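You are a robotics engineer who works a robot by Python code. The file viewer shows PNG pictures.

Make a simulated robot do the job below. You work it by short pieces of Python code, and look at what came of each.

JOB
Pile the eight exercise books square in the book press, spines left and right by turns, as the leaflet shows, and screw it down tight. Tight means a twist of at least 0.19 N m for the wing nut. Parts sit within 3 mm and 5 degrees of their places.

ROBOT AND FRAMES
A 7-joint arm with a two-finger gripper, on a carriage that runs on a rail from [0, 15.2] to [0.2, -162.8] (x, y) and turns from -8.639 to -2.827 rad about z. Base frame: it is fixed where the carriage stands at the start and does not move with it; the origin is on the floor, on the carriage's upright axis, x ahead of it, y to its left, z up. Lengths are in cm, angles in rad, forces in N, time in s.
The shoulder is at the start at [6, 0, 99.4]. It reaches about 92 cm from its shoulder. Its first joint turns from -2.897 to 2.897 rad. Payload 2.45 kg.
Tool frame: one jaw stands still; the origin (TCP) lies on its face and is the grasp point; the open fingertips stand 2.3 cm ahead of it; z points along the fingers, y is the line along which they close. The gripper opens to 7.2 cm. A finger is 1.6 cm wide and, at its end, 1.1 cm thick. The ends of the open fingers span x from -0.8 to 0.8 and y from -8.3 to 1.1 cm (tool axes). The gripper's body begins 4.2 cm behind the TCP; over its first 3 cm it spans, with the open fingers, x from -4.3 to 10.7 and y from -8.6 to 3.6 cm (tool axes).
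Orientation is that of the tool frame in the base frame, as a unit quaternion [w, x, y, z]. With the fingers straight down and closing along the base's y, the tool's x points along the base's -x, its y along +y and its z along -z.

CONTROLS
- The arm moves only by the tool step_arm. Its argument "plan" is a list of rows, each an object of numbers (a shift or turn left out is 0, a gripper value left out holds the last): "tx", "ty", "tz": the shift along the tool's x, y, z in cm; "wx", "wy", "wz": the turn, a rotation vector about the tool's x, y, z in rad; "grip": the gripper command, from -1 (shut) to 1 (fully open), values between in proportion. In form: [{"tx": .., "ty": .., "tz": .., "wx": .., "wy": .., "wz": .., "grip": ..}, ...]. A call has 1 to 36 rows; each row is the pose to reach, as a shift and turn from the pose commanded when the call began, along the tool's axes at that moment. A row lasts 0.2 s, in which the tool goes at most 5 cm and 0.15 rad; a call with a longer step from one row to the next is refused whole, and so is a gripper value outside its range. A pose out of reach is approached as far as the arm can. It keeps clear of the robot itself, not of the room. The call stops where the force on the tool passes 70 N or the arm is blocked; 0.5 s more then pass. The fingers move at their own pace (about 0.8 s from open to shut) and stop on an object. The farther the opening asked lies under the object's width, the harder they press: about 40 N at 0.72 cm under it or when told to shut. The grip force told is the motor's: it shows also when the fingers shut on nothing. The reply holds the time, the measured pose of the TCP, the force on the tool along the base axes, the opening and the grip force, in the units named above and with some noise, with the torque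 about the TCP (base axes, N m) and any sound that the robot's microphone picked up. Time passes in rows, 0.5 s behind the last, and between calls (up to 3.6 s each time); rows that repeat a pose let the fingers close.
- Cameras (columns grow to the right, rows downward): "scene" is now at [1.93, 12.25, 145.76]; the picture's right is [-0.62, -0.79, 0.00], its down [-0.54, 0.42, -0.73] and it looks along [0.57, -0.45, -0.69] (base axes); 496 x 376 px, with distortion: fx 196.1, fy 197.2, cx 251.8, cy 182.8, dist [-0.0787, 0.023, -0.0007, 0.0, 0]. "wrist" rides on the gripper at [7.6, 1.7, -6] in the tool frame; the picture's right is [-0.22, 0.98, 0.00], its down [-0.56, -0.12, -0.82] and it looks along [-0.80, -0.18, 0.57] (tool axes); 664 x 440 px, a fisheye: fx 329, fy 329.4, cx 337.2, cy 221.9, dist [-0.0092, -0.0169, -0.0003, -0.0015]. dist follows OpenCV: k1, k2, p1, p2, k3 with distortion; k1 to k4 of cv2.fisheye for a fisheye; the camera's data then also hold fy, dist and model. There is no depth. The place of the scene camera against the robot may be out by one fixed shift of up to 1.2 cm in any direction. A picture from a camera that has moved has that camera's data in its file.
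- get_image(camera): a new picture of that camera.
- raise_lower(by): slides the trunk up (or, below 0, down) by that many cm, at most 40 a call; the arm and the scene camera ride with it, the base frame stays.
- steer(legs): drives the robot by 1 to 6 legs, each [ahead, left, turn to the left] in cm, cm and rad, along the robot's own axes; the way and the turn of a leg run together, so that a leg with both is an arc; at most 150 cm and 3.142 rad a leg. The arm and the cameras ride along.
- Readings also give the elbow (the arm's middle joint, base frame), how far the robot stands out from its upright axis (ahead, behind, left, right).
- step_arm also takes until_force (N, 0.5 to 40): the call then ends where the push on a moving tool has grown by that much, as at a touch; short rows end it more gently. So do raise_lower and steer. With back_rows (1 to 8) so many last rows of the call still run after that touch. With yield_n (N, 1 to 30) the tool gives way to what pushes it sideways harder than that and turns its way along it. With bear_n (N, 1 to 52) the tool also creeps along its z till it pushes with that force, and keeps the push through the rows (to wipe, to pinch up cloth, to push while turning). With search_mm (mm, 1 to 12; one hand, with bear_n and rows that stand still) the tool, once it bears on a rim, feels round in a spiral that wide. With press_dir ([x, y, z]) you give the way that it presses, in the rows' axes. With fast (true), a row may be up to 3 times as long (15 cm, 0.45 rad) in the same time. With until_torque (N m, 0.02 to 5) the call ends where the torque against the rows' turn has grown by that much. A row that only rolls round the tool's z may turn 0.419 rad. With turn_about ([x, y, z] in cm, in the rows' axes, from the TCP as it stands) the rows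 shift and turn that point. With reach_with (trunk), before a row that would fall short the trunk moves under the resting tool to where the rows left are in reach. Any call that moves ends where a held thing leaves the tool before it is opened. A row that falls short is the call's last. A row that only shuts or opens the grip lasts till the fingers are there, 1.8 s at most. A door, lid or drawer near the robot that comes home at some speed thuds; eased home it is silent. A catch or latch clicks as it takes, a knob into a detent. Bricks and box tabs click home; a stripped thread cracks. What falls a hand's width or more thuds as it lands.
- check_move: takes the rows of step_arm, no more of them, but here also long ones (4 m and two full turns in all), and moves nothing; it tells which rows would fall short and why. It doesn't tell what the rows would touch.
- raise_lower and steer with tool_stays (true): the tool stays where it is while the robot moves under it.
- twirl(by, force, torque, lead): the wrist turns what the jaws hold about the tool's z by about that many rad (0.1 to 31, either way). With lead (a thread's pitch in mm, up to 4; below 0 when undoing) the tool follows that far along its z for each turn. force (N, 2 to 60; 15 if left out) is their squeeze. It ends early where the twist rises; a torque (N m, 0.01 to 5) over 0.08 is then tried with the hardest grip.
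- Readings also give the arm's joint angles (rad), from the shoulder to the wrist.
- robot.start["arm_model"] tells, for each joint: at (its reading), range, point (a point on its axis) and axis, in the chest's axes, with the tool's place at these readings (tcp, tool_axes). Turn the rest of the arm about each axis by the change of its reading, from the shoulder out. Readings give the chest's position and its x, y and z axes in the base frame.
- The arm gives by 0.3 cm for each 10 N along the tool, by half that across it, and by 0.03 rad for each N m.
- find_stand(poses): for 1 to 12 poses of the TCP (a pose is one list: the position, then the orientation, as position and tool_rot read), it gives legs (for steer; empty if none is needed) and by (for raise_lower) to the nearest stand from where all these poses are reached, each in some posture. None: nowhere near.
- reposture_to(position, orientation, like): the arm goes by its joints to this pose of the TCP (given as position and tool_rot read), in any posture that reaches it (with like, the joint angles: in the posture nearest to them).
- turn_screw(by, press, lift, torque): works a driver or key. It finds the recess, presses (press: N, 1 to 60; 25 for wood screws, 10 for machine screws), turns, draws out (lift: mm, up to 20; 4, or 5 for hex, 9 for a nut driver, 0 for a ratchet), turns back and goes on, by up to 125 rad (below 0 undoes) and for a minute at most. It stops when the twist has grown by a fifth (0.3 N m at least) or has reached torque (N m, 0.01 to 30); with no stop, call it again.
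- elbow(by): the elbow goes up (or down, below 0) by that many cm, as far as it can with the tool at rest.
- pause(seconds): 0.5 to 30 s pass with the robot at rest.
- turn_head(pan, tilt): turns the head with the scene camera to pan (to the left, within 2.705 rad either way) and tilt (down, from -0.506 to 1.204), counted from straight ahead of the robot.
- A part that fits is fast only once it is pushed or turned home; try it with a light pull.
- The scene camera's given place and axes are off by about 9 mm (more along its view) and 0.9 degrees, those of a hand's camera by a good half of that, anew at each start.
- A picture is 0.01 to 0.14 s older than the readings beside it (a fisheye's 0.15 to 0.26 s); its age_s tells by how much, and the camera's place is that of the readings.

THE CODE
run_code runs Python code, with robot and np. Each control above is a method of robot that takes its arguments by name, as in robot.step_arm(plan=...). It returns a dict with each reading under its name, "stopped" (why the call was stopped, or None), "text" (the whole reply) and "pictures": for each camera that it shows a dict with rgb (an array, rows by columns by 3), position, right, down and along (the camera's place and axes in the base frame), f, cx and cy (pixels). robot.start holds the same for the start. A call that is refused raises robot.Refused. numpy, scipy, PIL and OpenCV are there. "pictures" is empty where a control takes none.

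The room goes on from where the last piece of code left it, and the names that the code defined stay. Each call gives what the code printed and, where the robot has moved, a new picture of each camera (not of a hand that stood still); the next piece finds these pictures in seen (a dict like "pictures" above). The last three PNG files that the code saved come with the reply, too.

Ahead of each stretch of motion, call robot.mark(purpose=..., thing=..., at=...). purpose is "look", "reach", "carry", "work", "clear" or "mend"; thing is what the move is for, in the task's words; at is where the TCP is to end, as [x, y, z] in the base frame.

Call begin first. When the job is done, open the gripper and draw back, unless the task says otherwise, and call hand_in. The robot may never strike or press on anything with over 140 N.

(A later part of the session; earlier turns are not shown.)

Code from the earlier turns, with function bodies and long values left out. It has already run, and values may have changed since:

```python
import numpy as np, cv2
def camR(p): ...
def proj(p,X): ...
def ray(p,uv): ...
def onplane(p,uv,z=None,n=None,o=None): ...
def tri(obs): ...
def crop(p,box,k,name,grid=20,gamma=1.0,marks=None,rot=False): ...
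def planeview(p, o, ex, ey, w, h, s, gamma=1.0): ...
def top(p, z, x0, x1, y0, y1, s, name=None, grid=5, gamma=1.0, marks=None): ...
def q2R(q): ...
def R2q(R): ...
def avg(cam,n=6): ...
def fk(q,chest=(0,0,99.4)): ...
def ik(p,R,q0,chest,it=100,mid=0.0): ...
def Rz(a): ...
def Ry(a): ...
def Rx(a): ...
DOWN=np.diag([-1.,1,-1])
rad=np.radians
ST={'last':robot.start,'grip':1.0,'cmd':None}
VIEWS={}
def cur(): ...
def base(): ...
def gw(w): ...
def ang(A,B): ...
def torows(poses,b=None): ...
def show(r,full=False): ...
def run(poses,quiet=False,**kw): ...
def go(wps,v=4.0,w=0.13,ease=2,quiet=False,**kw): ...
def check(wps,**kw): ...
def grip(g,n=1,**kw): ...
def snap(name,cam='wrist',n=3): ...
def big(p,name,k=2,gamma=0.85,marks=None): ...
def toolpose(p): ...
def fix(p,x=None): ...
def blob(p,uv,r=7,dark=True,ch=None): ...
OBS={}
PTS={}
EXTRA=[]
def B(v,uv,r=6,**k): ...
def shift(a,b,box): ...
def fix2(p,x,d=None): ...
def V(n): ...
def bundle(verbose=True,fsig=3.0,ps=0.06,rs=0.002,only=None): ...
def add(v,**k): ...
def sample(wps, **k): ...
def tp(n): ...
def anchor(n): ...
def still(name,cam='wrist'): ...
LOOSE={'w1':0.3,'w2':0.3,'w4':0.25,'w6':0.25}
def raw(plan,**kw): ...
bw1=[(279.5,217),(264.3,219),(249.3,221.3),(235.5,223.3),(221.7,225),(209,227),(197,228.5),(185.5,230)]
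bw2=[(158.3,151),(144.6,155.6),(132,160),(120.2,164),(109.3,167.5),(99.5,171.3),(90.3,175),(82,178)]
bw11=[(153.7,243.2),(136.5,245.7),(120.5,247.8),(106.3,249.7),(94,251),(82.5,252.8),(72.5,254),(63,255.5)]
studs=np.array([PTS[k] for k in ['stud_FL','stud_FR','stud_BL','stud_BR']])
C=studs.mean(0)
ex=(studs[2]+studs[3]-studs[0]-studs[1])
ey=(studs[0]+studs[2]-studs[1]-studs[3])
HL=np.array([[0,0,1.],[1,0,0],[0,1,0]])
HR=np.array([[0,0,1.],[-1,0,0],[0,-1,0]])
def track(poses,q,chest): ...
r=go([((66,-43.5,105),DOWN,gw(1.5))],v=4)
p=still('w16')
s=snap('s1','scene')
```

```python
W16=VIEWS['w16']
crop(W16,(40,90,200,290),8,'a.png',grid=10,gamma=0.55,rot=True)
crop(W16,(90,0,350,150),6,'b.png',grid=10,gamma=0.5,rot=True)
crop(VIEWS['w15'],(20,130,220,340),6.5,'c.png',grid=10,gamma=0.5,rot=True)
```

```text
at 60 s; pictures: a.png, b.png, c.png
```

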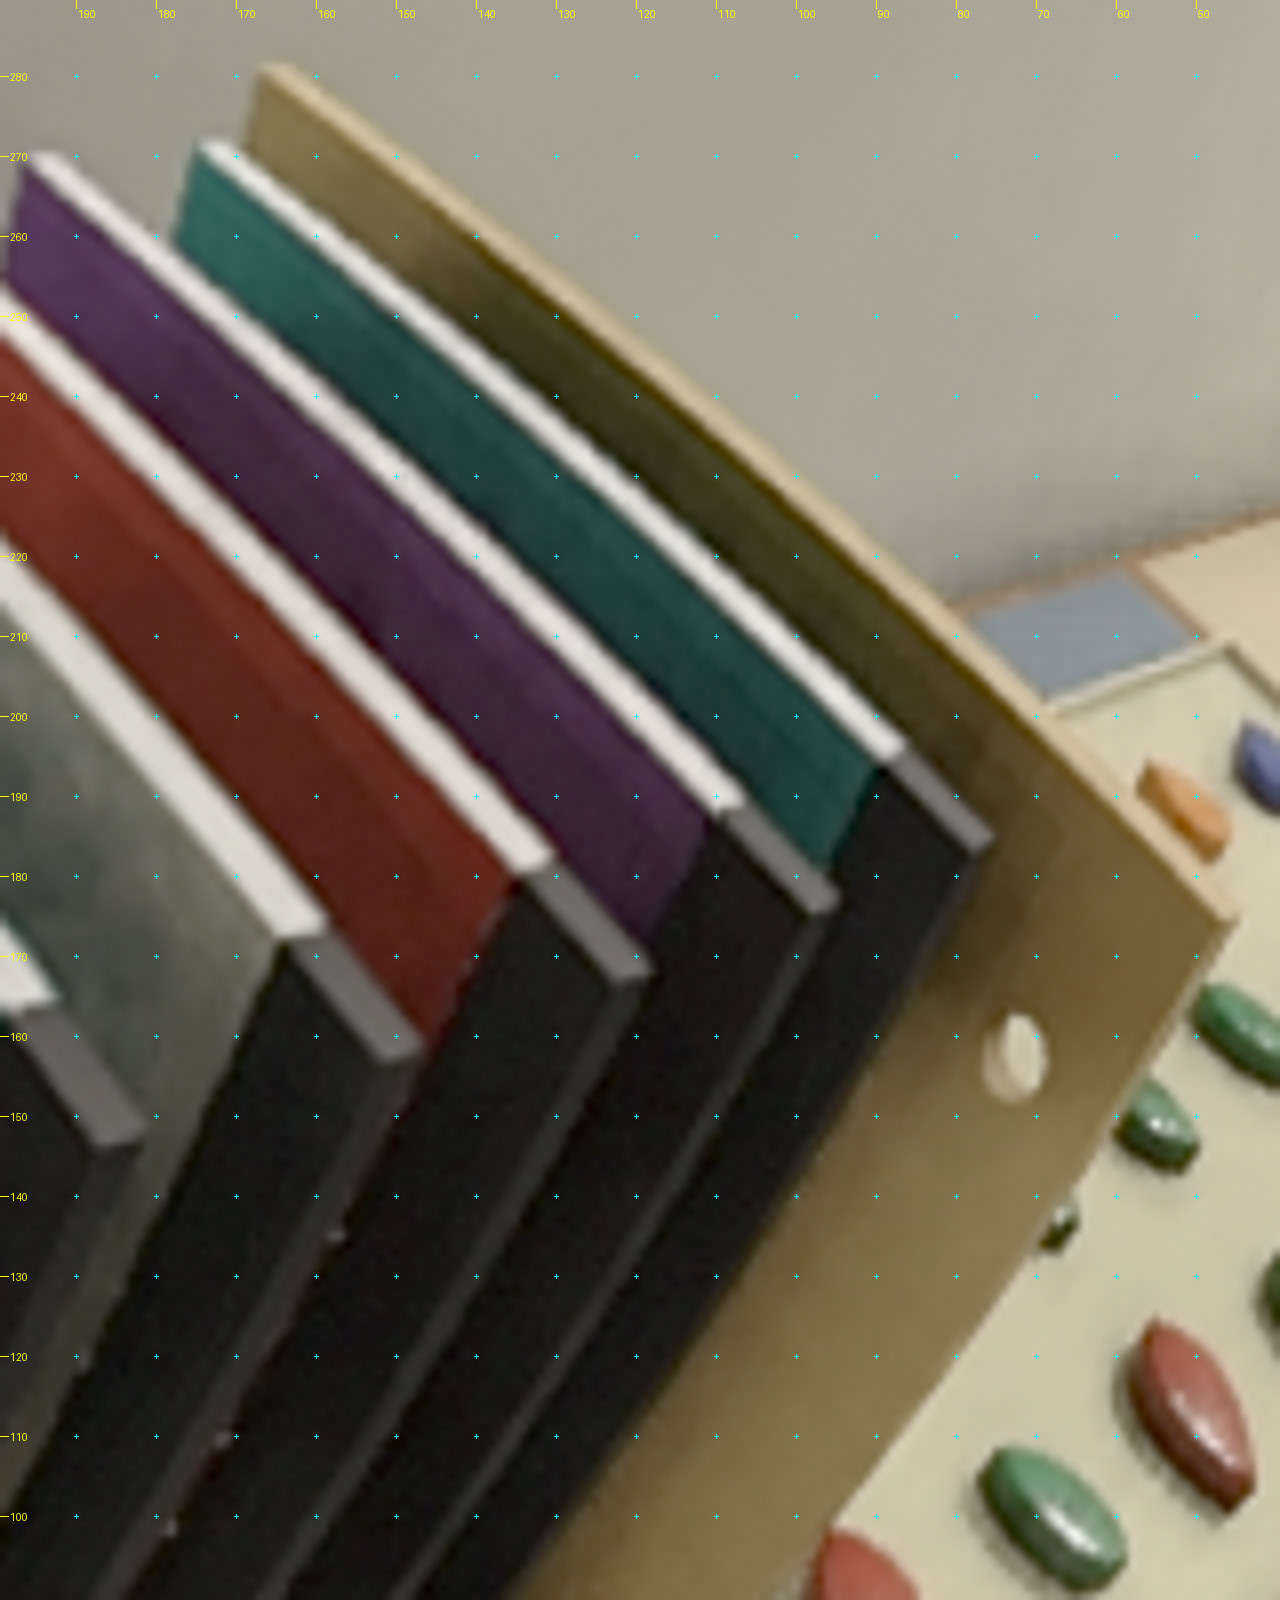

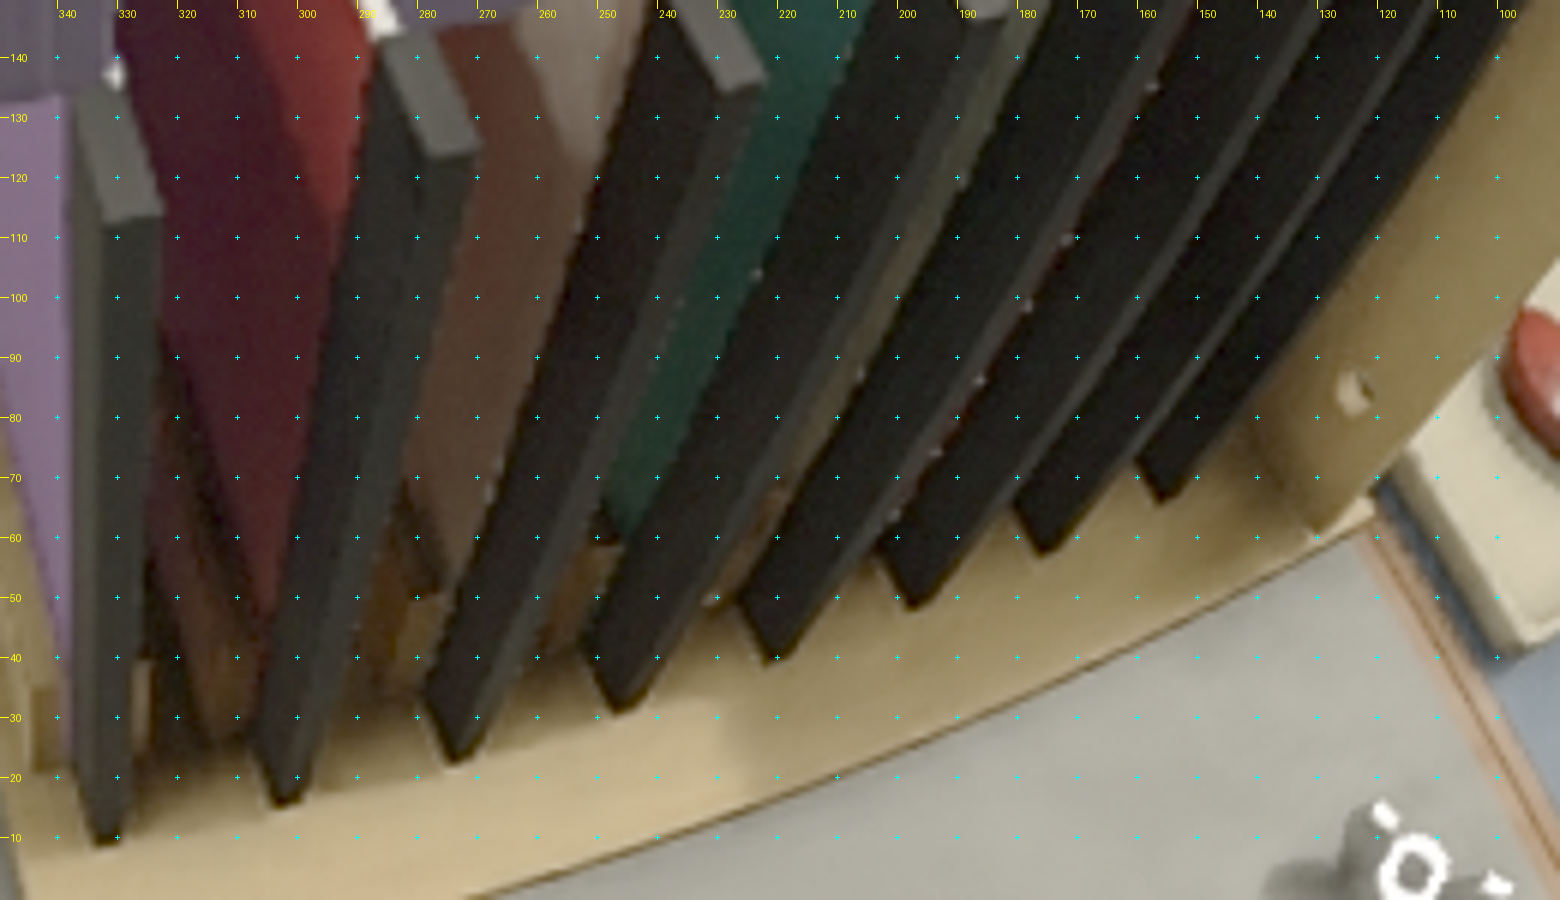

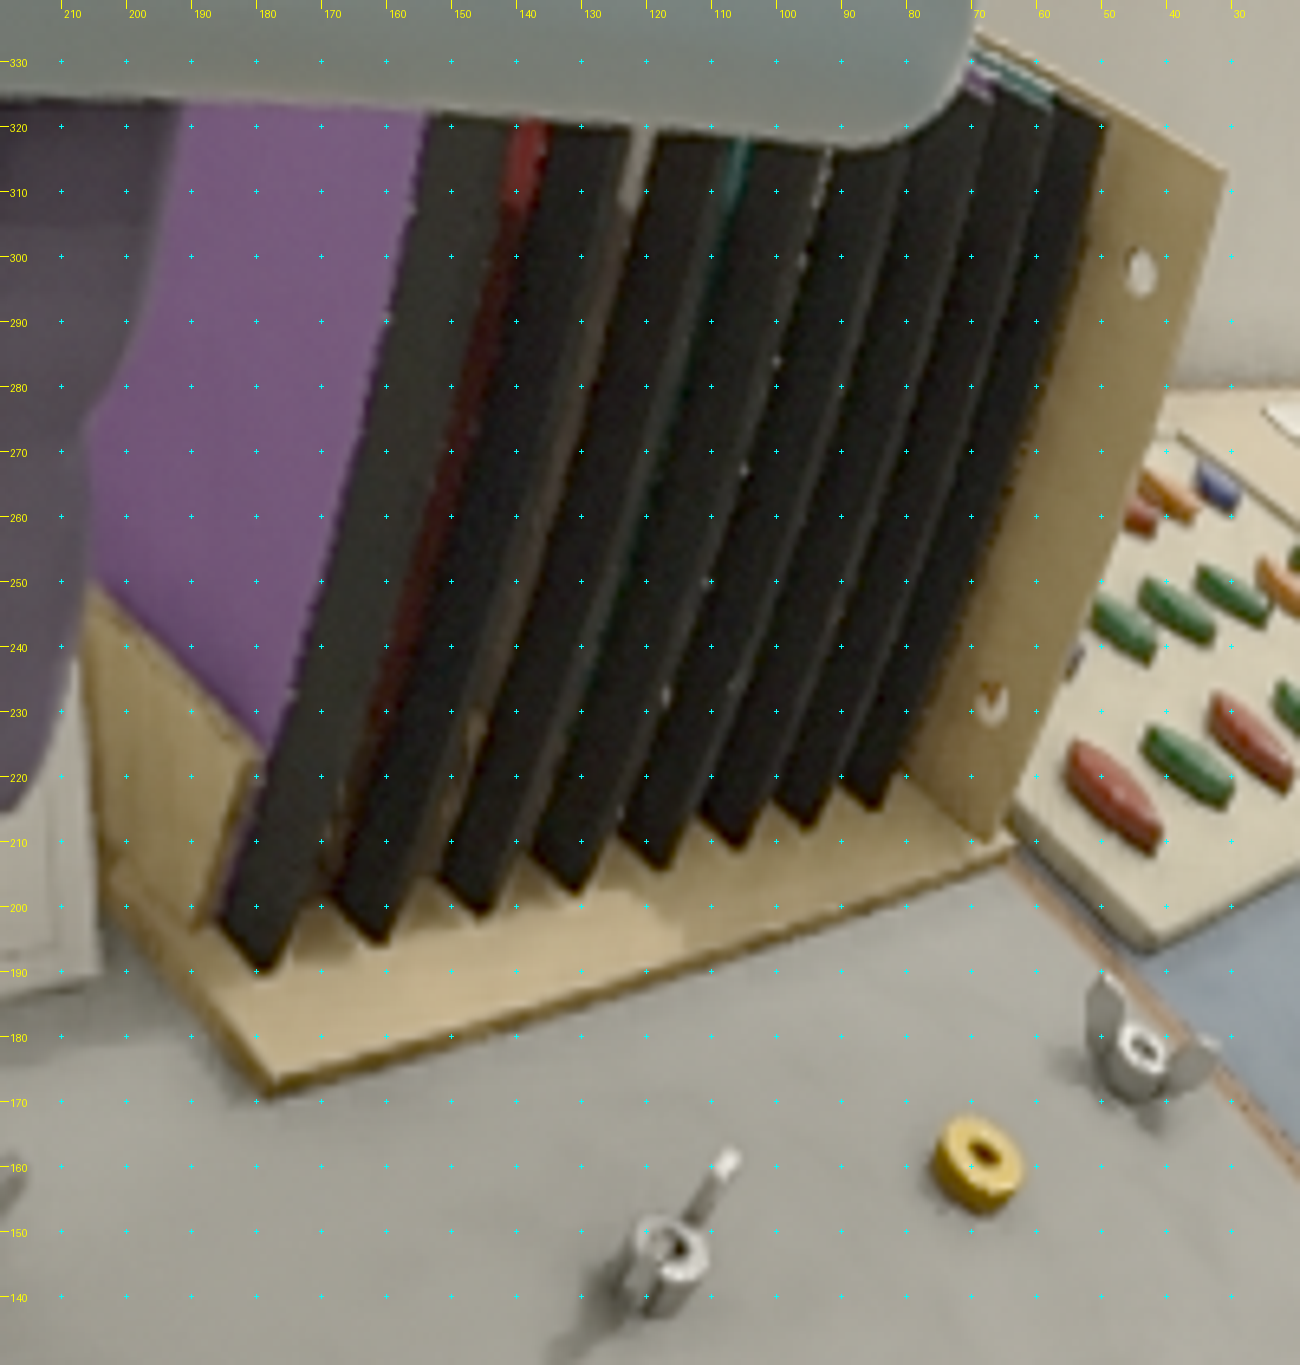

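```python
bw16=[(334,8.5),(304,14.8),(274.7,22),(247,30.3),(221.3,38.7),(197.7,47.7),(175.7,56.7),(156.2,65.3)]
bw15=[(179,189.3),(161.3,193.7),(145.6,197.8),(131.3,201.7),(118,205.3),(106,208.4),(95.2,211.5),(85,214.5)]
for i in range(8):
    OBS['bb%d'%i]={'w1':bw1[i],'w2':bw2[i],'w11':bw11[i],'w15':bw15[i],'w16':bw16[i]}
OBS['bd_top']={'w1':(146.3,309.3),'w2':(29.3,258.3),'w11':(17.5,358.7),'w15':(31,312.7),'w16':(46.3,173.3)}
OBS['bd_h1']={'w1':(156,295.3),'w2':(41.3,246),'w11':(28.5,342.8),'w15':(44,297.5),'w16':(72.6,157.3)}
OBS['bd_h2']={'w1':(169,243),'w2':(65.3,192.3),'w11':(46.3,272.3),'w15':(66.7,231.3),'w16':(123.7,84)}
OBS['n4']={'w2':(48.6,144.8),'w11':(18,220.3),'w15':(43.3,178),'w16':(113.8,4.5)}
add('w15',rack_FL=(177.3,173),w2=(68,162),w1=B('w15',(202,117.3),5),hh_L=B('w15',(496.7,93.3),9),pl_hBL=B('w15',(99.7,37.7),7),pl_hBR=B('w15',(22,104.5),5))
add('w11',rack_FL=(150.7,228.3),hh_L=B('w11',(521,157),10),pl_hBL=B('w11',(43,90),8),top_BR=(133.5,123),holeR=(321,66))
add('w14',hh_L=B('w14',(487,92),9),pl_hBL=B('w14',(92,42),7),pl_hBR=B('w14',(19,108),5),w1=B('w14',(193,119),5))
for v in ('w14','w15'):
    OBS.setdefault('hh_R',{})[v]=B(v,proj(V(v),PTS['pegRb']-[0,0,.2]),8)
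add('w11',hh_R=B('w11',(446,180),9))
bundle(only=['bb','bd','n','rack','hh','hole'],rs=0.003)
v=V('w16'); zt=PTS['bd_top'][2]
print('front-left top',onplane(v,np.array([(332.3,112.3),(277.7,123.5),(228.5,134),(187,146),(151,157),(121.7,166.7),(97.5,175.3),(77.2,183)]),zt))
print('front-right top',onplane(v,np.array([(322,114),(269.3,125.5),(221.5,137),(181,148.5),(146.3,159),(117.7,168.7),(94.3,177),(75,185)]),zt))
print('back-left',onplane(v,np.array([(305,260.3),(220.5,268),(196.7,270),(175.3,271.5),(167.5,281.2)]),zt))
print('back-right',onplane(v,np.array([(299.3,261),(216.3,268.7),(193,270.6),(172,272.2),(163.7,281.8),(44.5,175)]),zt))
```

```text
HE [-0.015 -0.067  0.044] [ 0.218 -0.504  0.203] sd [0.131 0.103 0.144] [0.15  0.107 0.109]
scene [-0.484 -0.003  2.7  ] [-0.37  -0.238  1.126]
fing [[-0.1, -0.4], [-0.8, -0.4], [0.7, 1.3]]
   s0 [-0.   -0.    0.01] [-0.9  0.2  0.5] rms 0.93 6
   w0 [0.   0.02 0.  ] [ 0.9 -2.2 -0.2] rms 0.27 31
   w1 [-0.06 -0.17  0.16] [0.6 3.7 0.6] rms 0.24 46
   w11 [ 0.05  0.04 -0.07] [ 1.5 -1.2 -0.5] rms 0.18 18
   w14 [ 0.01 -0.   -0.03] [-0.1  0.4 -0.6] rms 0.1 5
   w15 [-0.01  0.04  0.05] [-0.6 -2.7  0.4] rms 0.19 19
   w16 [-0.   -0.01 -0.01] [-1.   1.   1.2] rms 0.12 12
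   w2 [-0.01  0.07  0.06] [ 0.1  1.5 -0.6] rms 0.24 36
   w3 [-0.08  0.    0.02] [-1.4  0.8 -1.8] rms 0.26 11
   w5 [ 0.02 -0.01 -0.08] [1.5 0.  3.7] rms 0.15 6
   w6 [ 0.06  0.04 -0.23] [-0.1  0.2  0.3] rms 0.13 2
   w7c [-0.01 -0.01  0.03] [-0.3 -1.2 -1. ] rms 0.18 17
   w9 [ 0.01 -0.07  0.07] [-0.6 -0.6  0.4] rms 0.2 4
holeL       [ 52.94 -12.6   80.85] [0.14 0.11 0.15] {}
holeR       [ 52.63 -20.96  80.84] [0.14 0.11 0.15] {}
n1          [ 64.99 -24.72  78.95] [0.15 0.12 0.17] {}
n3          [ 59.42 -48.02  78.92] [0.17 0.15 0.18] {}
rack_FL     [ 66.01 -43.01  78.5 ] [0.16 0.14 0.17] {}
n2          [ 64.11 -34.09  79.16] [0.16 0.15 0.18] {}
hh_L        [61.95 -8.57 79.97] [0.15 0.11 0.16] {}
bb0         [ 68.49 -44.43  78.74] [0.17 0.13 0.17] {}
bb1         [ 68.49 -47.43  78.76] [0.17 0.13 0.17] {}
bb2         [ 68.49 -50.45  78.77] [0.17 0.13 0.17] {}
bb3         [ 68.51 -53.48  78.76] [0.17 0.14 0.17] {}
bb4         [ 68.51 -56.5   78.72] [0.18 0.15 0.18] {}
bb5         [ 68.51 -59.48  78.75] [0.18 0.15 0.18] {}
bb6         [ 68.54 -62.52  78.72] [0.19 0.16 0.18] {}
bb7         [ 68.47 -65.43  78.78] [0.19 0.18 0.19] {}
bd_top      [ 66.25 -68.42  96.88] [0.17 0.19 0.17] {'w1': [0.1, -0.6]}
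bd_h1       [ 67.83 -68.37  93.62] [0.18 0.19 0.18] {}
bd_h2       [ 67.82 -68.41  81.96] [0.19 0.18 0.19] {}
n4          [ 58.71 -66.5   78.83] [0.18 0.18 0.19] {}
hh_R        [ 63.48 -14.36  79.98] [0.21 0.12 0.23] {}
front-left top [[ 68.448 -44.35   96.884]
 [ 68.487 -47.389  96.884]
 [ 68.424 -50.402  96.884]
 [ 68.486 -53.405  96.884]
 [ 68.5   -56.483  96.884]
 [ 68.501 -59.499  96.884]
 [ 68.492 -62.506  96.884]
 [ 68.479 -65.555  96.884]]
front-right top [[ 68.439 -44.901  96.884]
 [ 68.499 -47.887  96.884]
 [ 68.509 -50.913  96.884]
 [ 68.544 -53.915  96.884]
 [ 68.54  -56.961  96.884]
 [ 68.552 -60.007  96.884]
 [ 68.537 -63.     96.884]
 [ 68.586 -66.056  96.884]]
back-left [[ 83.638 -50.37   96.884]
 [ 83.721 -59.372  96.884]
 [ 83.779 -62.425  96.884]
 [ 83.798 -65.442  96.884]
 [ 86.044 -68.43   96.884]]
back-right [[ 83.667 -50.927  96.884]
 [ 83.801 -59.931  96.884]
 [ 83.854 -62.974  96.884]
 [ 83.909 -66.021  96.884]
 [ 86.163 -69.161  96.884]
 [ 66.307 -68.862  96.884]]
at 60 s; pictures: none, as the robot has not moved
```

```python
lib6=r'''
PYAW=rad(-2.1); PC=np.array([42.92,-16.30,0.0]); PR=Rz(PYAW); ZB=80.78
def PW(x,y,z): return PC+PR@np.array([x,y,0.])+[0,0,z]
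def PL(X): return (np.asarray(X)-PC)@PR
def boxpts(lo,hi,st=1.0):
    g=[np.linspace(a,b,max(2,int(np.ceil((b-a)/st))+1)) for a,b in zip(lo,hi)]
    P=np.stack(np.meshgrid(*g),-1).reshape(-1,3)
    m=np.zeros(len(P),bool)
    for a in range(3): m|=(P[:,a]==lo[a])|(P[:,a]==hi[a])
    return P[m]
def sdbox(P,lo,hi):
    lo=np.array(lo,float);hi=np.array(hi,float); q=np.abs(P-(lo+hi)/2)-(hi-lo)/2
    return np.linalg.norm(np.maximum(q,0),axis=1)+np.minimum(q.max(1),0)
def sdcyl(P,c,r,z0,z1):
    q=np.stack([np.hypot(P[:,0]-c[0],P[:,1]-c[1])-r,np.abs(P[:,2]-(z0+z1)/2)-(z1-z0)/2],1)
    return np.linalg.norm(np.maximum(q,0),axis=1)+np.minimum(q.max(1),0)
RACK={i:True for i in range(9)}; ENV={'pile':ZB,'platen':True,'over':None}
def env(P):
    L=PL(P); d={}
    d['table']=sdbox(P,(28.7,-200,70),(95,150,78.0))
    d['base']=sdbox(L,(-10.5,-12.5,78),(12,12.5,ZB))
    if ENV['pile']>ZB: d['pile']=sdbox(L,(-9.1,-7.6,ZB),(9.1,7.6,ENV['pile']))
    if ENV['over'] is not None: d['over']=sdbox(L,*ENV['over'])
    d['stud']=np.min([sdcyl(L,(a*5.8,b*8.3),0.4,ZB,89.2) for a in(-1,1) for b in(-1,1)],0)
    d['peg']=np.min([sdcyl(L,(9.93,b*4.2),0.66,ZB,87.6) for b in(-1,1)],0)
    if ENV['platen']: d['platen']=np.minimum(sdbox(P,(32.2,-58.7,78),(50.6,-38.9,79.4)),sdbox(P,(40.3,-53.5,78),(42.5,-44,81.6)))
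    bs=[sdbox(P,(68.5,-44.9-3.015*i,78),(83.7,-44.4-3.015*i,96.9)) for i in range(8) if RACK[i]]
    if RACK[8]: bs.append(sdbox(P,(66.2,-69,78),(86.1,-68.4,96.9)))
    if bs: d['books']=np.min(bs,0)
    n=np.array([-0.87,0,0.49]); d['leaflet']=np.maximum(np.maximum((P-[69.7,0,78.3])@n,np.abs(P[:,1]+20.5)-21.5),P[:,2]-105)
    d['nuts']=np.min([sdcyl(P,PTS[k],1.9,78,80.2) for k in('n1','n2','n3','n4')],0)
    d['wall']=88-P[:,0]
    return d
HANDP=np.vstack([boxpts((-4.3,-8.6,-7.2),(10.7,3.6,-4.2)),boxpts((-5,-9,-12),(10.7,5,-7.2),1.5),boxpts((-5,-5,-24),(5,5,-12),2)])
def fingers(w): return np.vstack([boxpts((-.8,0,-4.2),(.8,1.3,2.3),.6),boxpts((-.8,-w-1.3,-4.2),(.8,-w,2.3),.6)])
BOOKP=boxpts((-7.6,-0.5,0.3),(7.6,0,18.45),0.4)
def clear(poses,held=None,w=None):
    res={}
    for j,(p,R,g) in enumerate(poses):
        parts={'hand':HANDP,'fing':fingers(w if w is not None else (g+1)*3.6)}
        if held is not None: parts['held']=held
        for n,Q in parts.items():
            for k,d in env(p+Q@R.T).items():
                m=d.min()
                if m<res.get((n,k),(3,))[0]: res[(n,k)]=(round(float(m),2),j)
    print(len(poses),'rows; clearances',res)
def Rhand(s,side,lean=0.0,pitch=0.0):
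    # s=0: fingers down; s=1: level, pointing into the press; side +1: spine left
    return Rz(PYAW*s)@Rx(lean)@Ry(-np.pi/2*s+pitch)@DOWN@Rz(side*np.pi/2*s)
def chest(): return np.array(ST['last']['chest position'])
def jtrack(poses):
    q=np.array(ST['last']['joint angles']); T=track(poses,q,chest()); return T
'''
open('lib6.py','w').write(lib6); exec(lib6)
print(Rhand(1,1),Rhand(1,-1))
v=V('w16'); t,R=tp('w16')
for uv in [(361,134),(368,145),(373,160),(376,180),(376,192),(381,210),(386,250),(390,300)]:
    X=onplane(v,uv,n=R[:,0],o=t+R[:,0]*0.5); print(uv,R.T@(X-t))
def bookpose(i): return np.array([76.12,-44.40-3.015*i,97.18])
def carry(i,side):
    g=bookpose(i); e=PW(-13.0,0,92.5)
    m=np.array([56.5,g[1]+3,105.5])
    wp=[(g+[0,0,1.2],DOWN,None,1.0),(g+[-17,0,6.5],DOWN,None,3.5)]
    a=g+[-17,0,6.5]
    for s,f,dz in [(0.25,0.27,5.0),(0.5,0.55,7.5),(0.75,0.82,6.0)]:
        wp.append((a+(e-a)*f+[0,0,dz],Rhand(s,side,lean=-0.25*np.sin(np.pi*s) if side>0 else 0)))
    wp.append((e,Rhand(1,side)))
    return wp
for i,side in [(1,1),(2,-1),(7,1)]:
    RACK[i]=False
    ps=sample(carry(i,side),start=(bookpose(i),DOWN)); clear(ps,BOOKP,0.5)
    q,e=ik(bookpose(i),DOWN,ST['last']['joint angles'],chest()); T=track(ps,q,chest()); print(T[::3]); print('max step',np.abs(np.diff(T[:,:7],axis=0)).max(0))
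    RACK[i]=True
```

```text
[[ 0.037  0.     0.999]
 [ 0.999  0.    -0.037]
 [-0.     1.    -0.   ]] [[-0.037 -0.     0.999]
 [-0.999  0.    -0.037]
 [-0.    -1.    -0.   ]]
(361, 134) [0.5   1.003 2.472]
(368, 145) [0.5   1.197 1.879]
(373, 160) [0.5   1.302 1.172]
(376, 180) [0.5   1.327 0.348]
(376, 192) [ 0.5    1.292 -0.096]
(381, 210) [ 0.5    1.379 -0.736]
(386, 250) [ 0.5    1.408 -1.966]
(390, 300) [ 0.5    1.402 -3.284]
27 rows; clearances {('hand', 'leaflet'): (2.11, 0), ('fing', 'books'): (1.21, 0), ('held', 'table'): (0.99, 0), ('held', 'books'): (2.38, 8), ('held', 'nuts'): (2.06, 3), ('held', 'stud'): (0.92, 16), ('held', 'peg'): (0.59, 18)}
[[-0.058  1.158  0.213  0.746 -0.636  1.487 -0.222  0.   ]
 [-0.018  0.932  0.245  1.161 -0.574  1.263 -0.077  0.   ]
 [ 0.011  0.668  0.273  1.615 -0.499  1.027  0.082  0.   ]
 [-0.266  0.474  0.097  1.928 -0.556  0.666  0.7    0.   ]
 [-0.877  0.413 -0.347  2.134 -0.933  0.443  1.665  0.   ]
 [-1.557  0.583 -0.854  2.258 -1.41   0.343  2.752  0.   ]
 [-2.024  1.125 -1.289  2.301 -0.782 -0.053  3.002  0.   ]
 [-2.198  1.445 -1.292  2.247 -0.214  0.02   3.002  0.   ]
 [-2.334  1.807 -1.33   2.121  0.26   0.234  3.002  0.   ]]
max step [0.254 0.225 0.282 0.204 0.306 0.231 0.387]
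26 rows; clearances {('fing', 'books'): (1.21, 0), ('held', 'table'): (0.98, 0), ('held', 'books'): (1.94, 7), ('held', 'nuts'): (2.54, 4), ('held', 'stud'): (2.84, 22)}
[[-0.012  1.144  0.215  0.778 -0.629  1.465 -0.252  0.   ]
 [ 0.029  0.93   0.244  1.168 -0.571  1.257 -0.122  0.   ]
 [ 0.07   0.67   0.276  1.616 -0.5    1.028  0.009  0.   ]
 [-0.05   0.471  0.267  1.949 -0.553  0.645  0.207  0.   ]
 [-0.569  0.351 -0.1    2.196 -0.993  0.302  0.782  0.   ]
 [-1.224  0.412 -0.525  2.346 -2.009  0.41   1.776  0.   ]
 [-1.492  0.6   -0.489  2.363 -2.097  0.814  1.727  0.   ]
 [-1.715  0.884 -0.502  2.253 -1.98   1.073  1.523  0.   ]
 [-1.849  1.165 -0.522  2.075 -1.835  1.259  1.244  0.   ]]
max step [0.341 0.106 0.291 0.198 0.451 0.153 0.453]
27 rows; clearances {('fing', 'books'): (1.1, 2), ('held', 'table'): (0.99, 0), ('held', 'books'): (2.05, 7), ('held', 'nuts'): (2.58, 4), ('held', 'stud'): (0.67, 18), ('held', 'peg'): (1.77, 19)}
[[ 0.197  1.16   0.208  0.742 -0.632  1.489 -0.482  0.   ]
 [ 0.259  0.933  0.239  1.159 -0.569  1.264 -0.361  0.   ]
 [ 0.338  0.666  0.269  1.618 -0.491  1.023 -0.25   0.   ]
 [ 0.101  0.426  0.138  2.02  -0.461  0.553  0.362  0.   ]
 [-0.83   0.356 -0.604  2.3   -0.865  0.163  1.517  0.   ]
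 [-1.698  0.765 -1.291  2.442 -0.567 -0.177  2.102  0.   ]
 [-2.     1.104 -1.306  2.441 -0.143 -0.22   2.406  0.   ]
 [-2.2    1.443 -1.286  2.322  0.169 -0.065  2.664  0.   ]
 [-2.343  1.824 -1.337  2.14   0.384  0.226  2.892  0.   ]]
max step [0.443 0.154 0.408 0.205 0.17  0.179 0.441]
at 60 s; pictures: none, as the robot has not moved
```

```python
lib7=r'''
def ikp(p,R,q0,j3=None):
    q,e=ik(p,R,q0,chest())
    if j3 is not None:
        for k in range(30):
            q=q.copy(); q[2]+=np.clip(j3-q[2],-0.1,0.1); q,e=ik(p,R,q,chest())
            if abs(q[2]-j3)<0.02: break
    assert e<2e-3,(e,q)
    return q
def jpath(qa,qb,bump,n=9,pw=None):
    # waypoints of a smooth joint path, true to the Cartesian ends
    wp=[]; pw=np.ones(7) if pw is None else np.array(pw)
    for s in np.linspace(0,1,n+1)[1:]:
        q=qa+(qb-qa)*s**pw+np.array(bump)*np.sin(np.pi*s)
        x,R,_,_=fk(q,chest()); wp.append((x,R))
    return wp
'''
open('lib7.py','w').write(lib7); exec(lib7)
from scipy.optimize import minimize
QR=np.array([0.0,0.67,0.27,1.62,-0.5,1.03,0.08]); QH={-1:np.array([-1.6,1.1,-0.2,2.07,-2.0,1.4,1.2]),1:np.array([-1.6,1.1,-0.2,2.07,-2.0,1.4,-1.9])}
HOV=PW(-13.0,0,92.5)
BK=boxpts((-7.6,-0.5,0.3),(7.6,0,18.45),2.0); BK=BK[BK[:,1]==0]
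def plan_carry(i,side,j3=-0.2):
    g=bookpose(i); a=g+[-17.5,0,6.5]
    qa=ikp(a,DOWN,QR,0.27); qb=ikp(HOV,Rhand(1,side),QH[side],j3)
    def cost(z):
        bump=z[:7]*0.3; wp=jpath(qa,qb,bump,14); P=[a]+[w[0] for w in wp]; Rs=[DOWN]+[w[1] for w in wp]; c=0
        for k in range(1,len(P)):
            c+=np.hypot(np.linalg.norm(P[k]-P[k-1])/4,ang(Rs[k],Rs[k-1])/0.13)
        for x,R in wp[:-1]:
            d=np.min([v.min() for v in env(x+BK@R.T).values()]); c+=3*max(0,3.2-d)**2
        for s in np.linspace(0,1,9):
            q=qa+(qb-qa)*s+bump*np.sin(np.pi*s); c+=200*max(0,0.75-q[5])**2+200*max(0,q[3]-2.35)**2+200*max(0,abs(q[4])-2.5)**2
        return c+0.15*(z**2).sum()
    s=minimize(cost,np.array([0,-1.,0,0,0,0,0]),method='Powell',options=dict(maxfev=500,xtol=0.03,ftol=1e-3))
    return qa,qb,s.x*0.3,s.fun
import time; t0=time.time()
PLAN={}
for i,side in [(1,1),(2,-1)]:
    RACK[i]=False
    qa,qb,bump,f=plan_carry(i,side); print(qa,qb,bump,f,time.time()-t0); PLAN[side]=bump
    g=bookpose(i); wp=[(g+[0,0,1.2],DOWN,None,1.0),(g+[-17.5,0,6.5],DOWN,None,3.5)]+jpath(qa,qb,bump)
    ps=sample(wp,start=(g,DOWN)); clear(ps,BOOKP,0.5)
    q,e=ik(bookpose(i),DOWN,ST['last']['joint angles'],chest()); T=track(ps,q,chest()); print(np.c_[T[::3,:7],np.array([p[0] for p in ps])[::3],np.array([p[1][:,2] for p in ps])[::3]]); print('max step',np.abs(np.diff(T[:,:7],axis=0)).max(0))
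    RACK[i]=True
```

```text
[ 0.019  0.625  0.276  1.683 -0.48   1.007  0.076] [-1.613  1.102 -0.217  2.055 -2.088  1.648 -2.056] [-0.05  -0.14  -0.093 -0.017  0.044  0.334  0.064] 35.11048697182658 5.26800537109375
42 rows; clearances {('hand', 'leaflet'): (2.11, 0), ('fing', 'books'): (1.21, 0), ('held', 'table'): (0.99, 0), ('held', 'books'): (2.45, 6), ('held', 'nuts'): (2.04, 3), ('held', 'stud'): (2.82, 41)}
[[ -0.058   1.158   0.213   0.746  -0.636   1.487  -0.222  76.12  -47.415  97.439   0.      0.     -1.   ]
 [ -0.018   0.934   0.245   1.159  -0.574   1.263  -0.077  70.323 -47.415 100.136   0.      0.     -1.   ]
 [  0.016   0.676   0.276   1.606  -0.505   1.045   0.057  60.575 -47.35  103.04   -0.003  -0.004  -1.   ]
 [ -0.08    0.634   0.276   1.708  -0.647   1.158  -0.05   55.335 -44.98  102.892  -0.097  -0.15   -0.984]
 [ -0.213   0.648   0.269   1.739  -0.839   1.344  -0.224  51.577 -42.476 102.463  -0.156  -0.357  -0.921]
 [ -0.35    0.667   0.257   1.773  -1.027   1.521  -0.418  48.362 -40.326 102.489  -0.139  -0.561  -0.816]
 [ -0.492   0.695   0.237   1.808  -1.21    1.677  -0.63   45.808 -38.192 102.616  -0.047  -0.73   -0.682]
 [ -0.637   0.731   0.208   1.843  -1.386   1.799  -0.853  43.839 -35.833 102.555   0.106  -0.839  -0.534]
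 [ -0.782   0.774   0.169   1.879  -1.55    1.882  -1.078  42.24  -33.14  102.148   0.295  -0.873  -0.388]
 [ -0.925   0.825   0.123   1.914  -1.7     1.926  -1.299  40.76  -30.08  101.309   0.495  -0.83   -0.257]
 [ -1.065   0.882   0.075   1.947  -1.837   1.939  -1.511  39.064 -26.708  99.963   0.68   -0.719  -0.145]
 [ -1.201   0.944   0.028   1.981  -1.962   1.929  -1.711  36.906 -23.261  98.15    0.832  -0.551  -0.059]
 [ -1.327   1.004  -0.015   2.014  -2.078   1.894  -1.901  34.312 -19.877  95.98    0.94   -0.342  -0.012]
 [ -1.454   1.07   -0.057   2.046  -2.186   1.851  -2.083  31.018 -16.824  93.364   0.993  -0.114   0.008]]
max step [0.049 0.107 0.017 0.204 0.065 0.114 0.076]
[ 0.077  0.617  0.276  1.7   -0.476  0.997  0.023] [-1.612  1.102 -0.216  2.055 -2.089  1.649  1.085] [-0.052 -0.225  0.023  0.05  -0.086 -0.075  0.179] 20.717691953825824 16.82602882385254
26 rows; clearances {('fing', 'books'): (1.21, 0), ('held', 'table'): (0.98, 0), ('held', 'books'): (2.41, 6), ('held', 'nuts'): (2.45, 4)}
[[ -0.012   1.144   0.215   0.778  -0.629   1.465  -0.252  76.12  -50.43   97.43    0.      0.     -1.   ]
 [  0.029   0.933   0.243   1.165  -0.572   1.258  -0.122  70.574 -50.43  100.06    0.      0.     -1.   ]
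 [  0.068   0.675   0.273   1.611  -0.502   1.037   0.01   60.947 -50.315 102.952   0.     -0.004  -1.   ]
 [ -0.22    0.581   0.172   1.78   -0.719   1.036   0.243  54.889 -43.614 103.512   0.042  -0.242  -0.969]
 [ -0.585   0.58    0.06    1.867  -1.046   1.112   0.52   50.251 -36.023 103.391   0.241  -0.473  -0.848]
 [ -0.901   0.644  -0.022   1.938  -1.361   1.218   0.751  45.688 -29.41  102.128   0.507  -0.556  -0.659]
 [ -1.17    0.769  -0.091   1.991  -1.638   1.35    0.915  40.842 -23.78   99.413   0.752  -0.497  -0.433]
 [ -1.409   0.932  -0.161   2.029  -1.872   1.492   1.023  35.571 -19.29   95.946   0.928  -0.312  -0.203]
 [ -1.61    1.09   -0.229   2.054  -2.056   1.614   1.091  30.43  -16.111  92.799   0.998  -0.063  -0.016]]
max step [0.13  0.103 0.045 0.197 0.109 0.11  0.094]
at 60 s; pictures: none, as the robot has not moved
```

```python
anchor('w16'); g=bookpose(1)
robot.mark(purpose='reach',thing='first red exercise book',at=g.tolist())
wp=[(g+[-0.5,0.45,4.6],DOWN),(g+[0,0.4,3.2],DOWN,None,1.5),(g+[0,0.35,0],DOWN,None,1.2)]
clear(sample(wp,v=3),None,1.5)
r=go(wp,v=3,until_force=None) if False else go(wp,v=3)
p=still('w17'); v=V('w17')
bk=lambda i:np.array([[x,-44.40-3.015*i-dy,96.88] for x in (76.12,80,83.72) for dy in (0,0.5)])
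crop(p,(150,100,480,340),4.5,'a.png',grid=10,gamma=0.6,rot=True,marks=proj(v,np.vstack([bk(0),bk(1),bk(2)])))
print(toolpose(p))
```

```text
10 rows; clearances {('fing', 'books'): (0.35, 9), ('hand', 'leaflet'): (1.98, 9)}
t 62.4 p [75.98, -46.84, 97.13] q [0.002, -0.003, 1.0, -0.001] F [0.4, -0.4, 0.3] T [-0.03, 0.0, -0.03] w 1.51 gf 0.0 J [-0.06  1.16  0.2   0.76 -0.62  1.46 -0.21]
  >> joints allow a turn about the tool's z of: [3.665, -2.967]
(array([ 75.912, -46.716,  97.157]), array([[-1.   , -0.007,  0.002],
       [-0.007,  1.   , -0.002],
       [-0.002, -0.002, -1.   ]]))
at 63 s; pictures: scene, wrist, a.png
```

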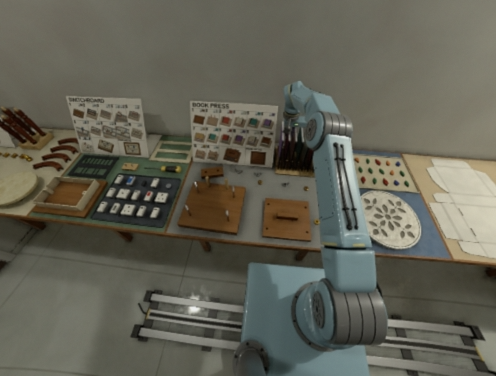

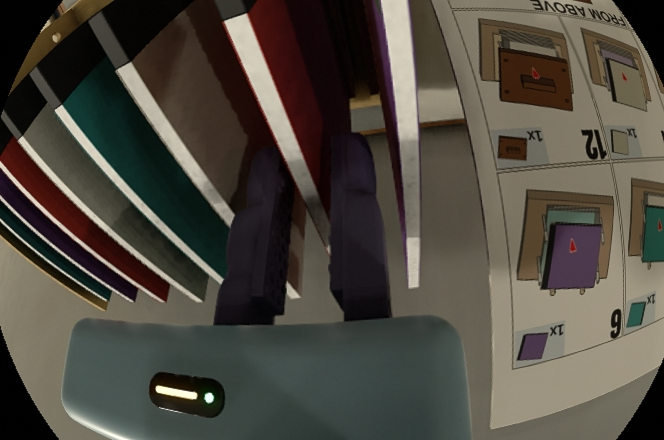

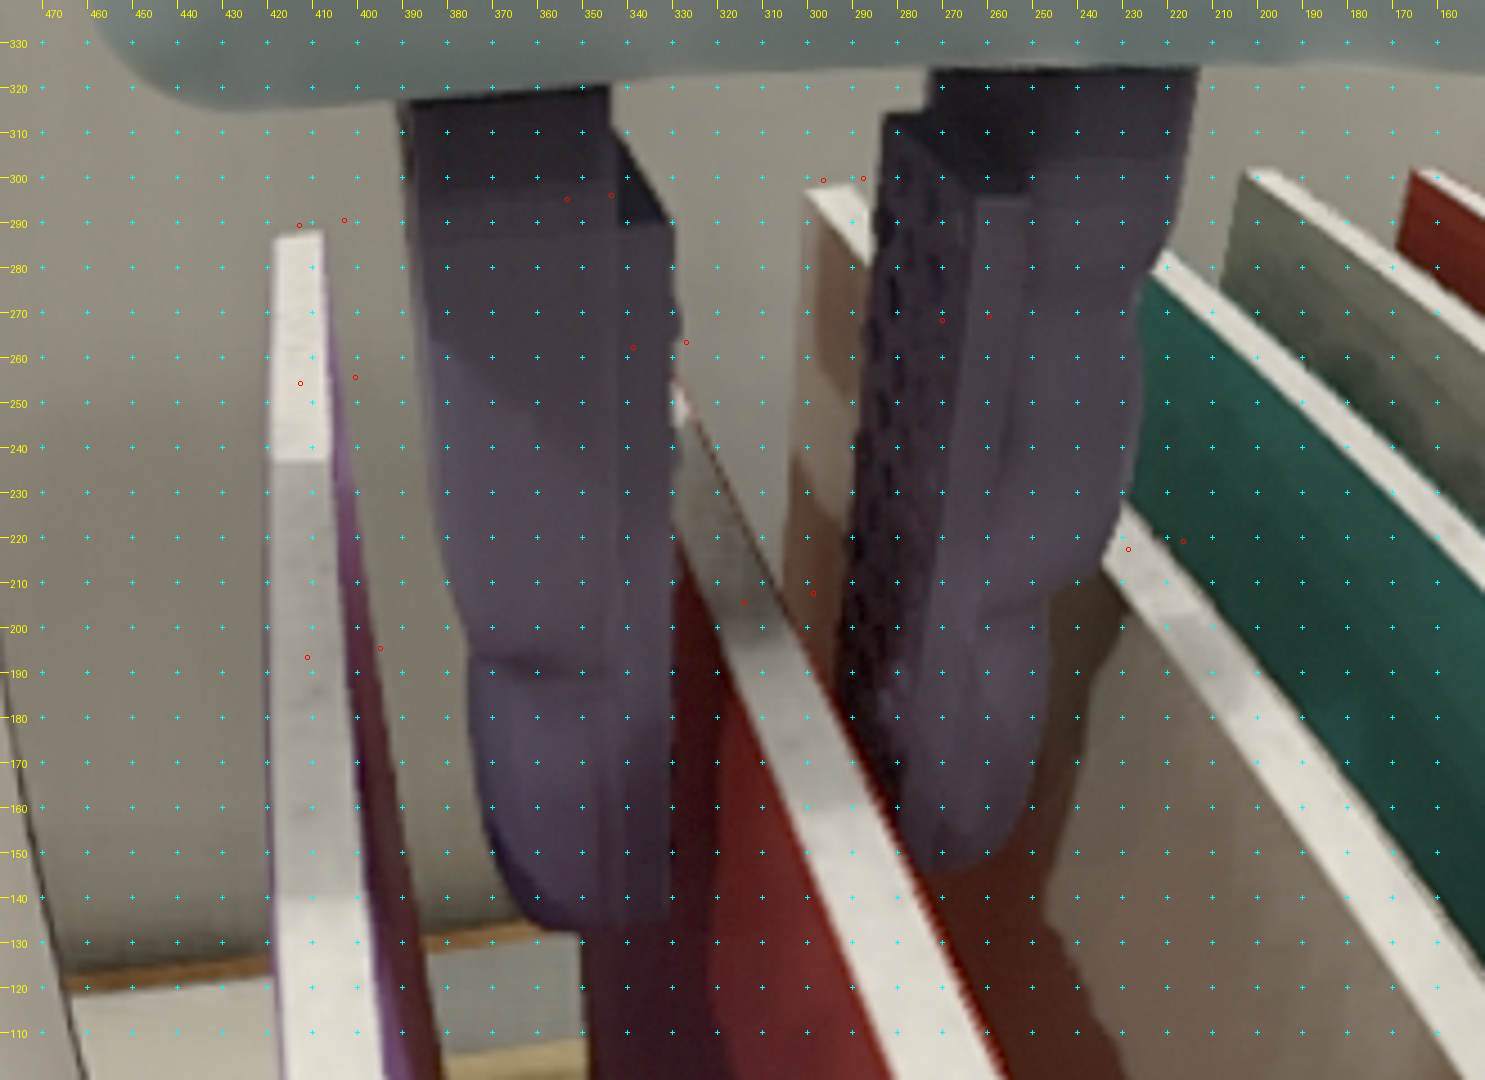

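```python
W17=VIEWS['w17']; v=V('w17')
tape=onplane(V('w16'),np.array([(284,143.5),(236.5,154.3),(196,163.6),(162,173.3),(133,181.5),(108.8,189),(88.2,195.3)]),96.88); print(tape)
tp_=lambda i:np.array([[70.05,-44.40-3.015*i-dy,96.88] for dy in (0,0.5)])
crop(W17,(0,0,280,160),5.5,'a.png',grid=10,gamma=0.6,rot=True,marks=proj(v,np.vstack([tp_(i) for i in range(8)])))
crop(W17,(60,250,320,330),6,'b.png',grid=10,gamma=0.6,rot=True,marks=proj(v,np.vstack([bk(i) for i in range(8)])))
```

```text
[[ 69.973 -47.528  96.88 ]
 [ 70.043 -50.63   96.88 ]
 [ 70.029 -53.63   96.88 ]
 [ 70.106 -56.641  96.88 ]
 [ 70.115 -59.649  96.88 ]
 [ 70.138 -62.663  96.88 ]
 [ 70.109 -65.677  96.88 ]]
at 63 s; pictures: a.png, b.png
```

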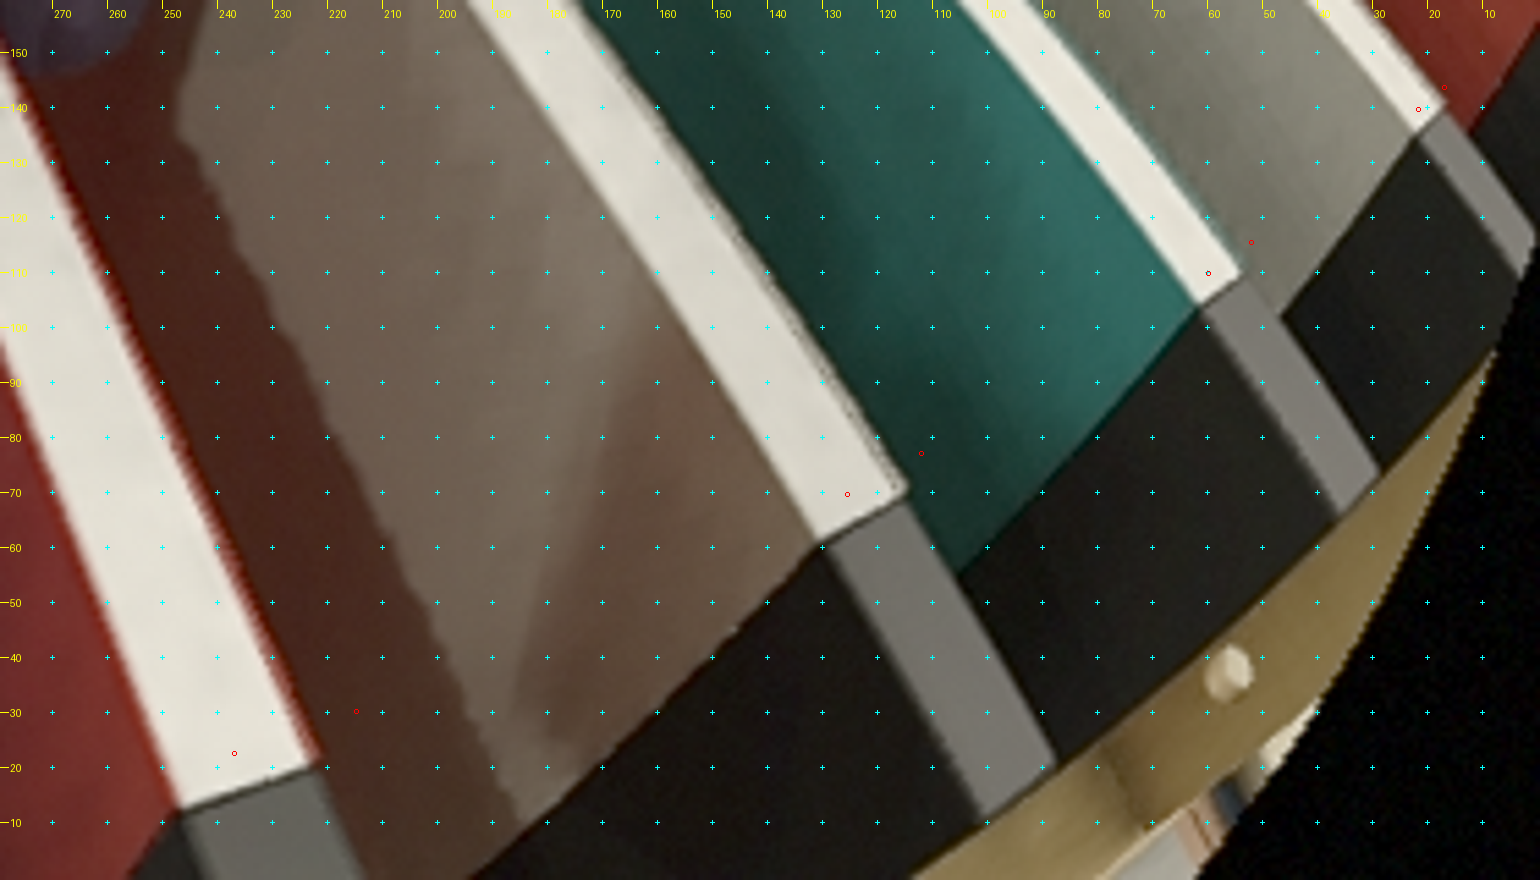

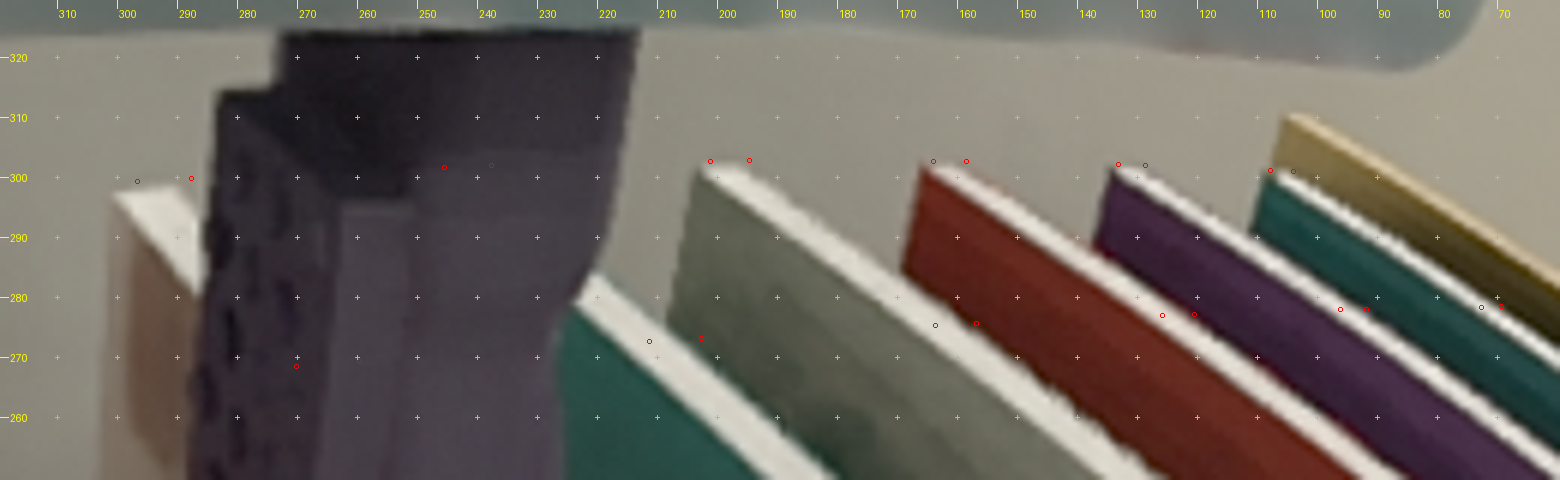

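```python
add('w16',tape1=(283.8,143.8),tape2=(236.5,154.3),tape3=(196,163.6),tape4=(162,173.3),bk2=(305,260.3),bk5=(220.5,268),bk6=(196.7,270),bk7=(175.3,271.5),bd_bk=(167.5,281.2))
add('w17',tape1=(234.3,16.2),tape2=(122.5,65),tape3=(57.5,106.3),tape4=(19.2,137.3),bk2=(300.7,297.3),bk5=(166,302),bk6=(134.3,301.8),bk7=(108.5,300.7),bd_bk=(105.8,310.2),bd_h2=(56,37))
LOOSE['w17']=0.2; LOOSE['w16']=0.15
EXTRA.append(lambda D:(np.array([D[k][2] for k in ['tape1','tape2','tape3','tape4','bk2','bk5','bk6','bk7']])-D['bd_top'][2])/0.03)
bundle(only=['tape','bk','bd'],rs=0.003,ps=0.1)
t,R=tp('w17'); print(t,R)
v=V('w17'); zt=PTS['tape1'][2]
E=onplane(v,np.array([(247,12),(221.3,20.3),(280.7,100),(256,100),(318.3,195),(301,195),(418.7,286.7),(407.5,288),(203,301.5)]),zt); print(E); print((E-t)@R)
```

```text
HE [-0.025 -0.069  0.034] [ 0.167 -0.493  0.149] sd [0.131 0.103 0.144] [0.149 0.122 0.12 ]
scene [-0.471 -0.01   2.667] [-0.367 -0.237  1.096]
fing [[-0.1, -0.5], [-0.8, -0.3], [0.7, 1.4]]
   s0 [-0.   -0.    0.02] [-0.9  0.2  0.5] rms 0.93 6
   w0 [ 0.03  0.05 -0.  ] [ 0.6 -2.3 -0. ] rms 0.27 31
   w1 [-0.03 -0.15  0.16] [0.4 3.7 0.7] rms 0.24 46
   w11 [ 0.05  0.05 -0.07] [ 1.  -1.2 -0.7] rms 0.17 18
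   w14 [ 0.01  0.01 -0.04] [-0.5  0.3 -0.7] rms 0.09 5
   w15 [-0.01  0.05  0.06] [-0.8 -2.3  0.2] rms 0.19 19
   w16 [-0.03 -0.02 -0.04] [-0.2  1.3  1.2] rms 0.19 21
   w17 [ 0.07 -0.16 -0.01] [ 0.6  0.2 -0.2] rms 0.13 10
   w2 [0.   0.06 0.05] [-0.1  1.5 -0.7] rms 0.24 36
   w3 [-0.1  -0.01  0.03] [-1.4  0.1 -1.7] rms 0.25 11
   w5 [ 0.01 -0.01 -0.08] [ 1.2 -0.3  3.5] rms 0.15 6
   w6 [ 0.06  0.04 -0.23] [-0.1  0.2  0.2] rms 0.12 2
   w7c [-0.01 -0.01  0.04] [-0.5 -1.2 -0.9] rms 0.18 17
   w9 [ 0.   -0.09  0.09] [ 0.2 -0.1  0.9] rms 0.18 4
bd_top      [ 66.17 -68.33  96.87] [0.18 0.2  0.17] {}
bd_h1       [ 67.75 -68.3   93.6 ] [0.19 0.2  0.18] {}
bd_h2       [ 67.77 -68.37  81.94] [0.19 0.18 0.19] {}
tape1       [ 69.97 -47.57  96.86] [0.16 0.14 0.18] {}
tape2       [ 69.97 -50.59  96.87] [0.17 0.14 0.18] {}
tape3       [ 69.97 -53.6   96.86] [0.17 0.15 0.18] {}
tape4       [ 69.98 -56.58  96.89] [0.17 0.16 0.18] {}
bk2         [ 83.53 -50.3   96.87] [0.24 0.16 0.18] {'w16': [0.6, -0.1]}
bk5         [ 83.61 -59.32  96.87] [0.24 0.19 0.18] {}
bk6         [ 83.63 -62.36  96.87] [0.25 0.21 0.18] {}
bk7         [ 83.61 -65.34  96.87] [0.26 0.23 0.18] {}
bd_bk       [ 85.8  -68.29  96.86] [0.33 0.33 0.21] {}
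[ 75.98  -46.872  97.144] [[-1.    -0.006  0.002]
 [-0.006  1.    -0.001]
 [-0.002 -0.001 -1.   ]]
[[ 69.974 -47.304  96.857]
 [ 69.966 -47.86   96.857]
 [ 72.228 -47.316  96.857]
 [ 72.074 -47.867  96.857]
 [ 75.728 -47.318  96.857]
 [ 75.616 -47.827  96.857]
 [ 83.563 -44.271  96.857]
 [ 83.563 -44.831  96.857]
 [ 83.588 -56.358  96.857]]
[[ 6.009 -0.393  0.277]
 [ 6.02  -0.949  0.278]
 [ 3.755 -0.42   0.281]
 [ 3.912 -0.97   0.281]
 [ 0.255 -0.445  0.287]
 [ 0.371 -0.953  0.287]
 [-7.599  2.552  0.296]
 [-7.595  1.992  0.297]
 [-7.547 -9.535  0.311]]
at 63 s; pictures: none, as the robot has not moved
```

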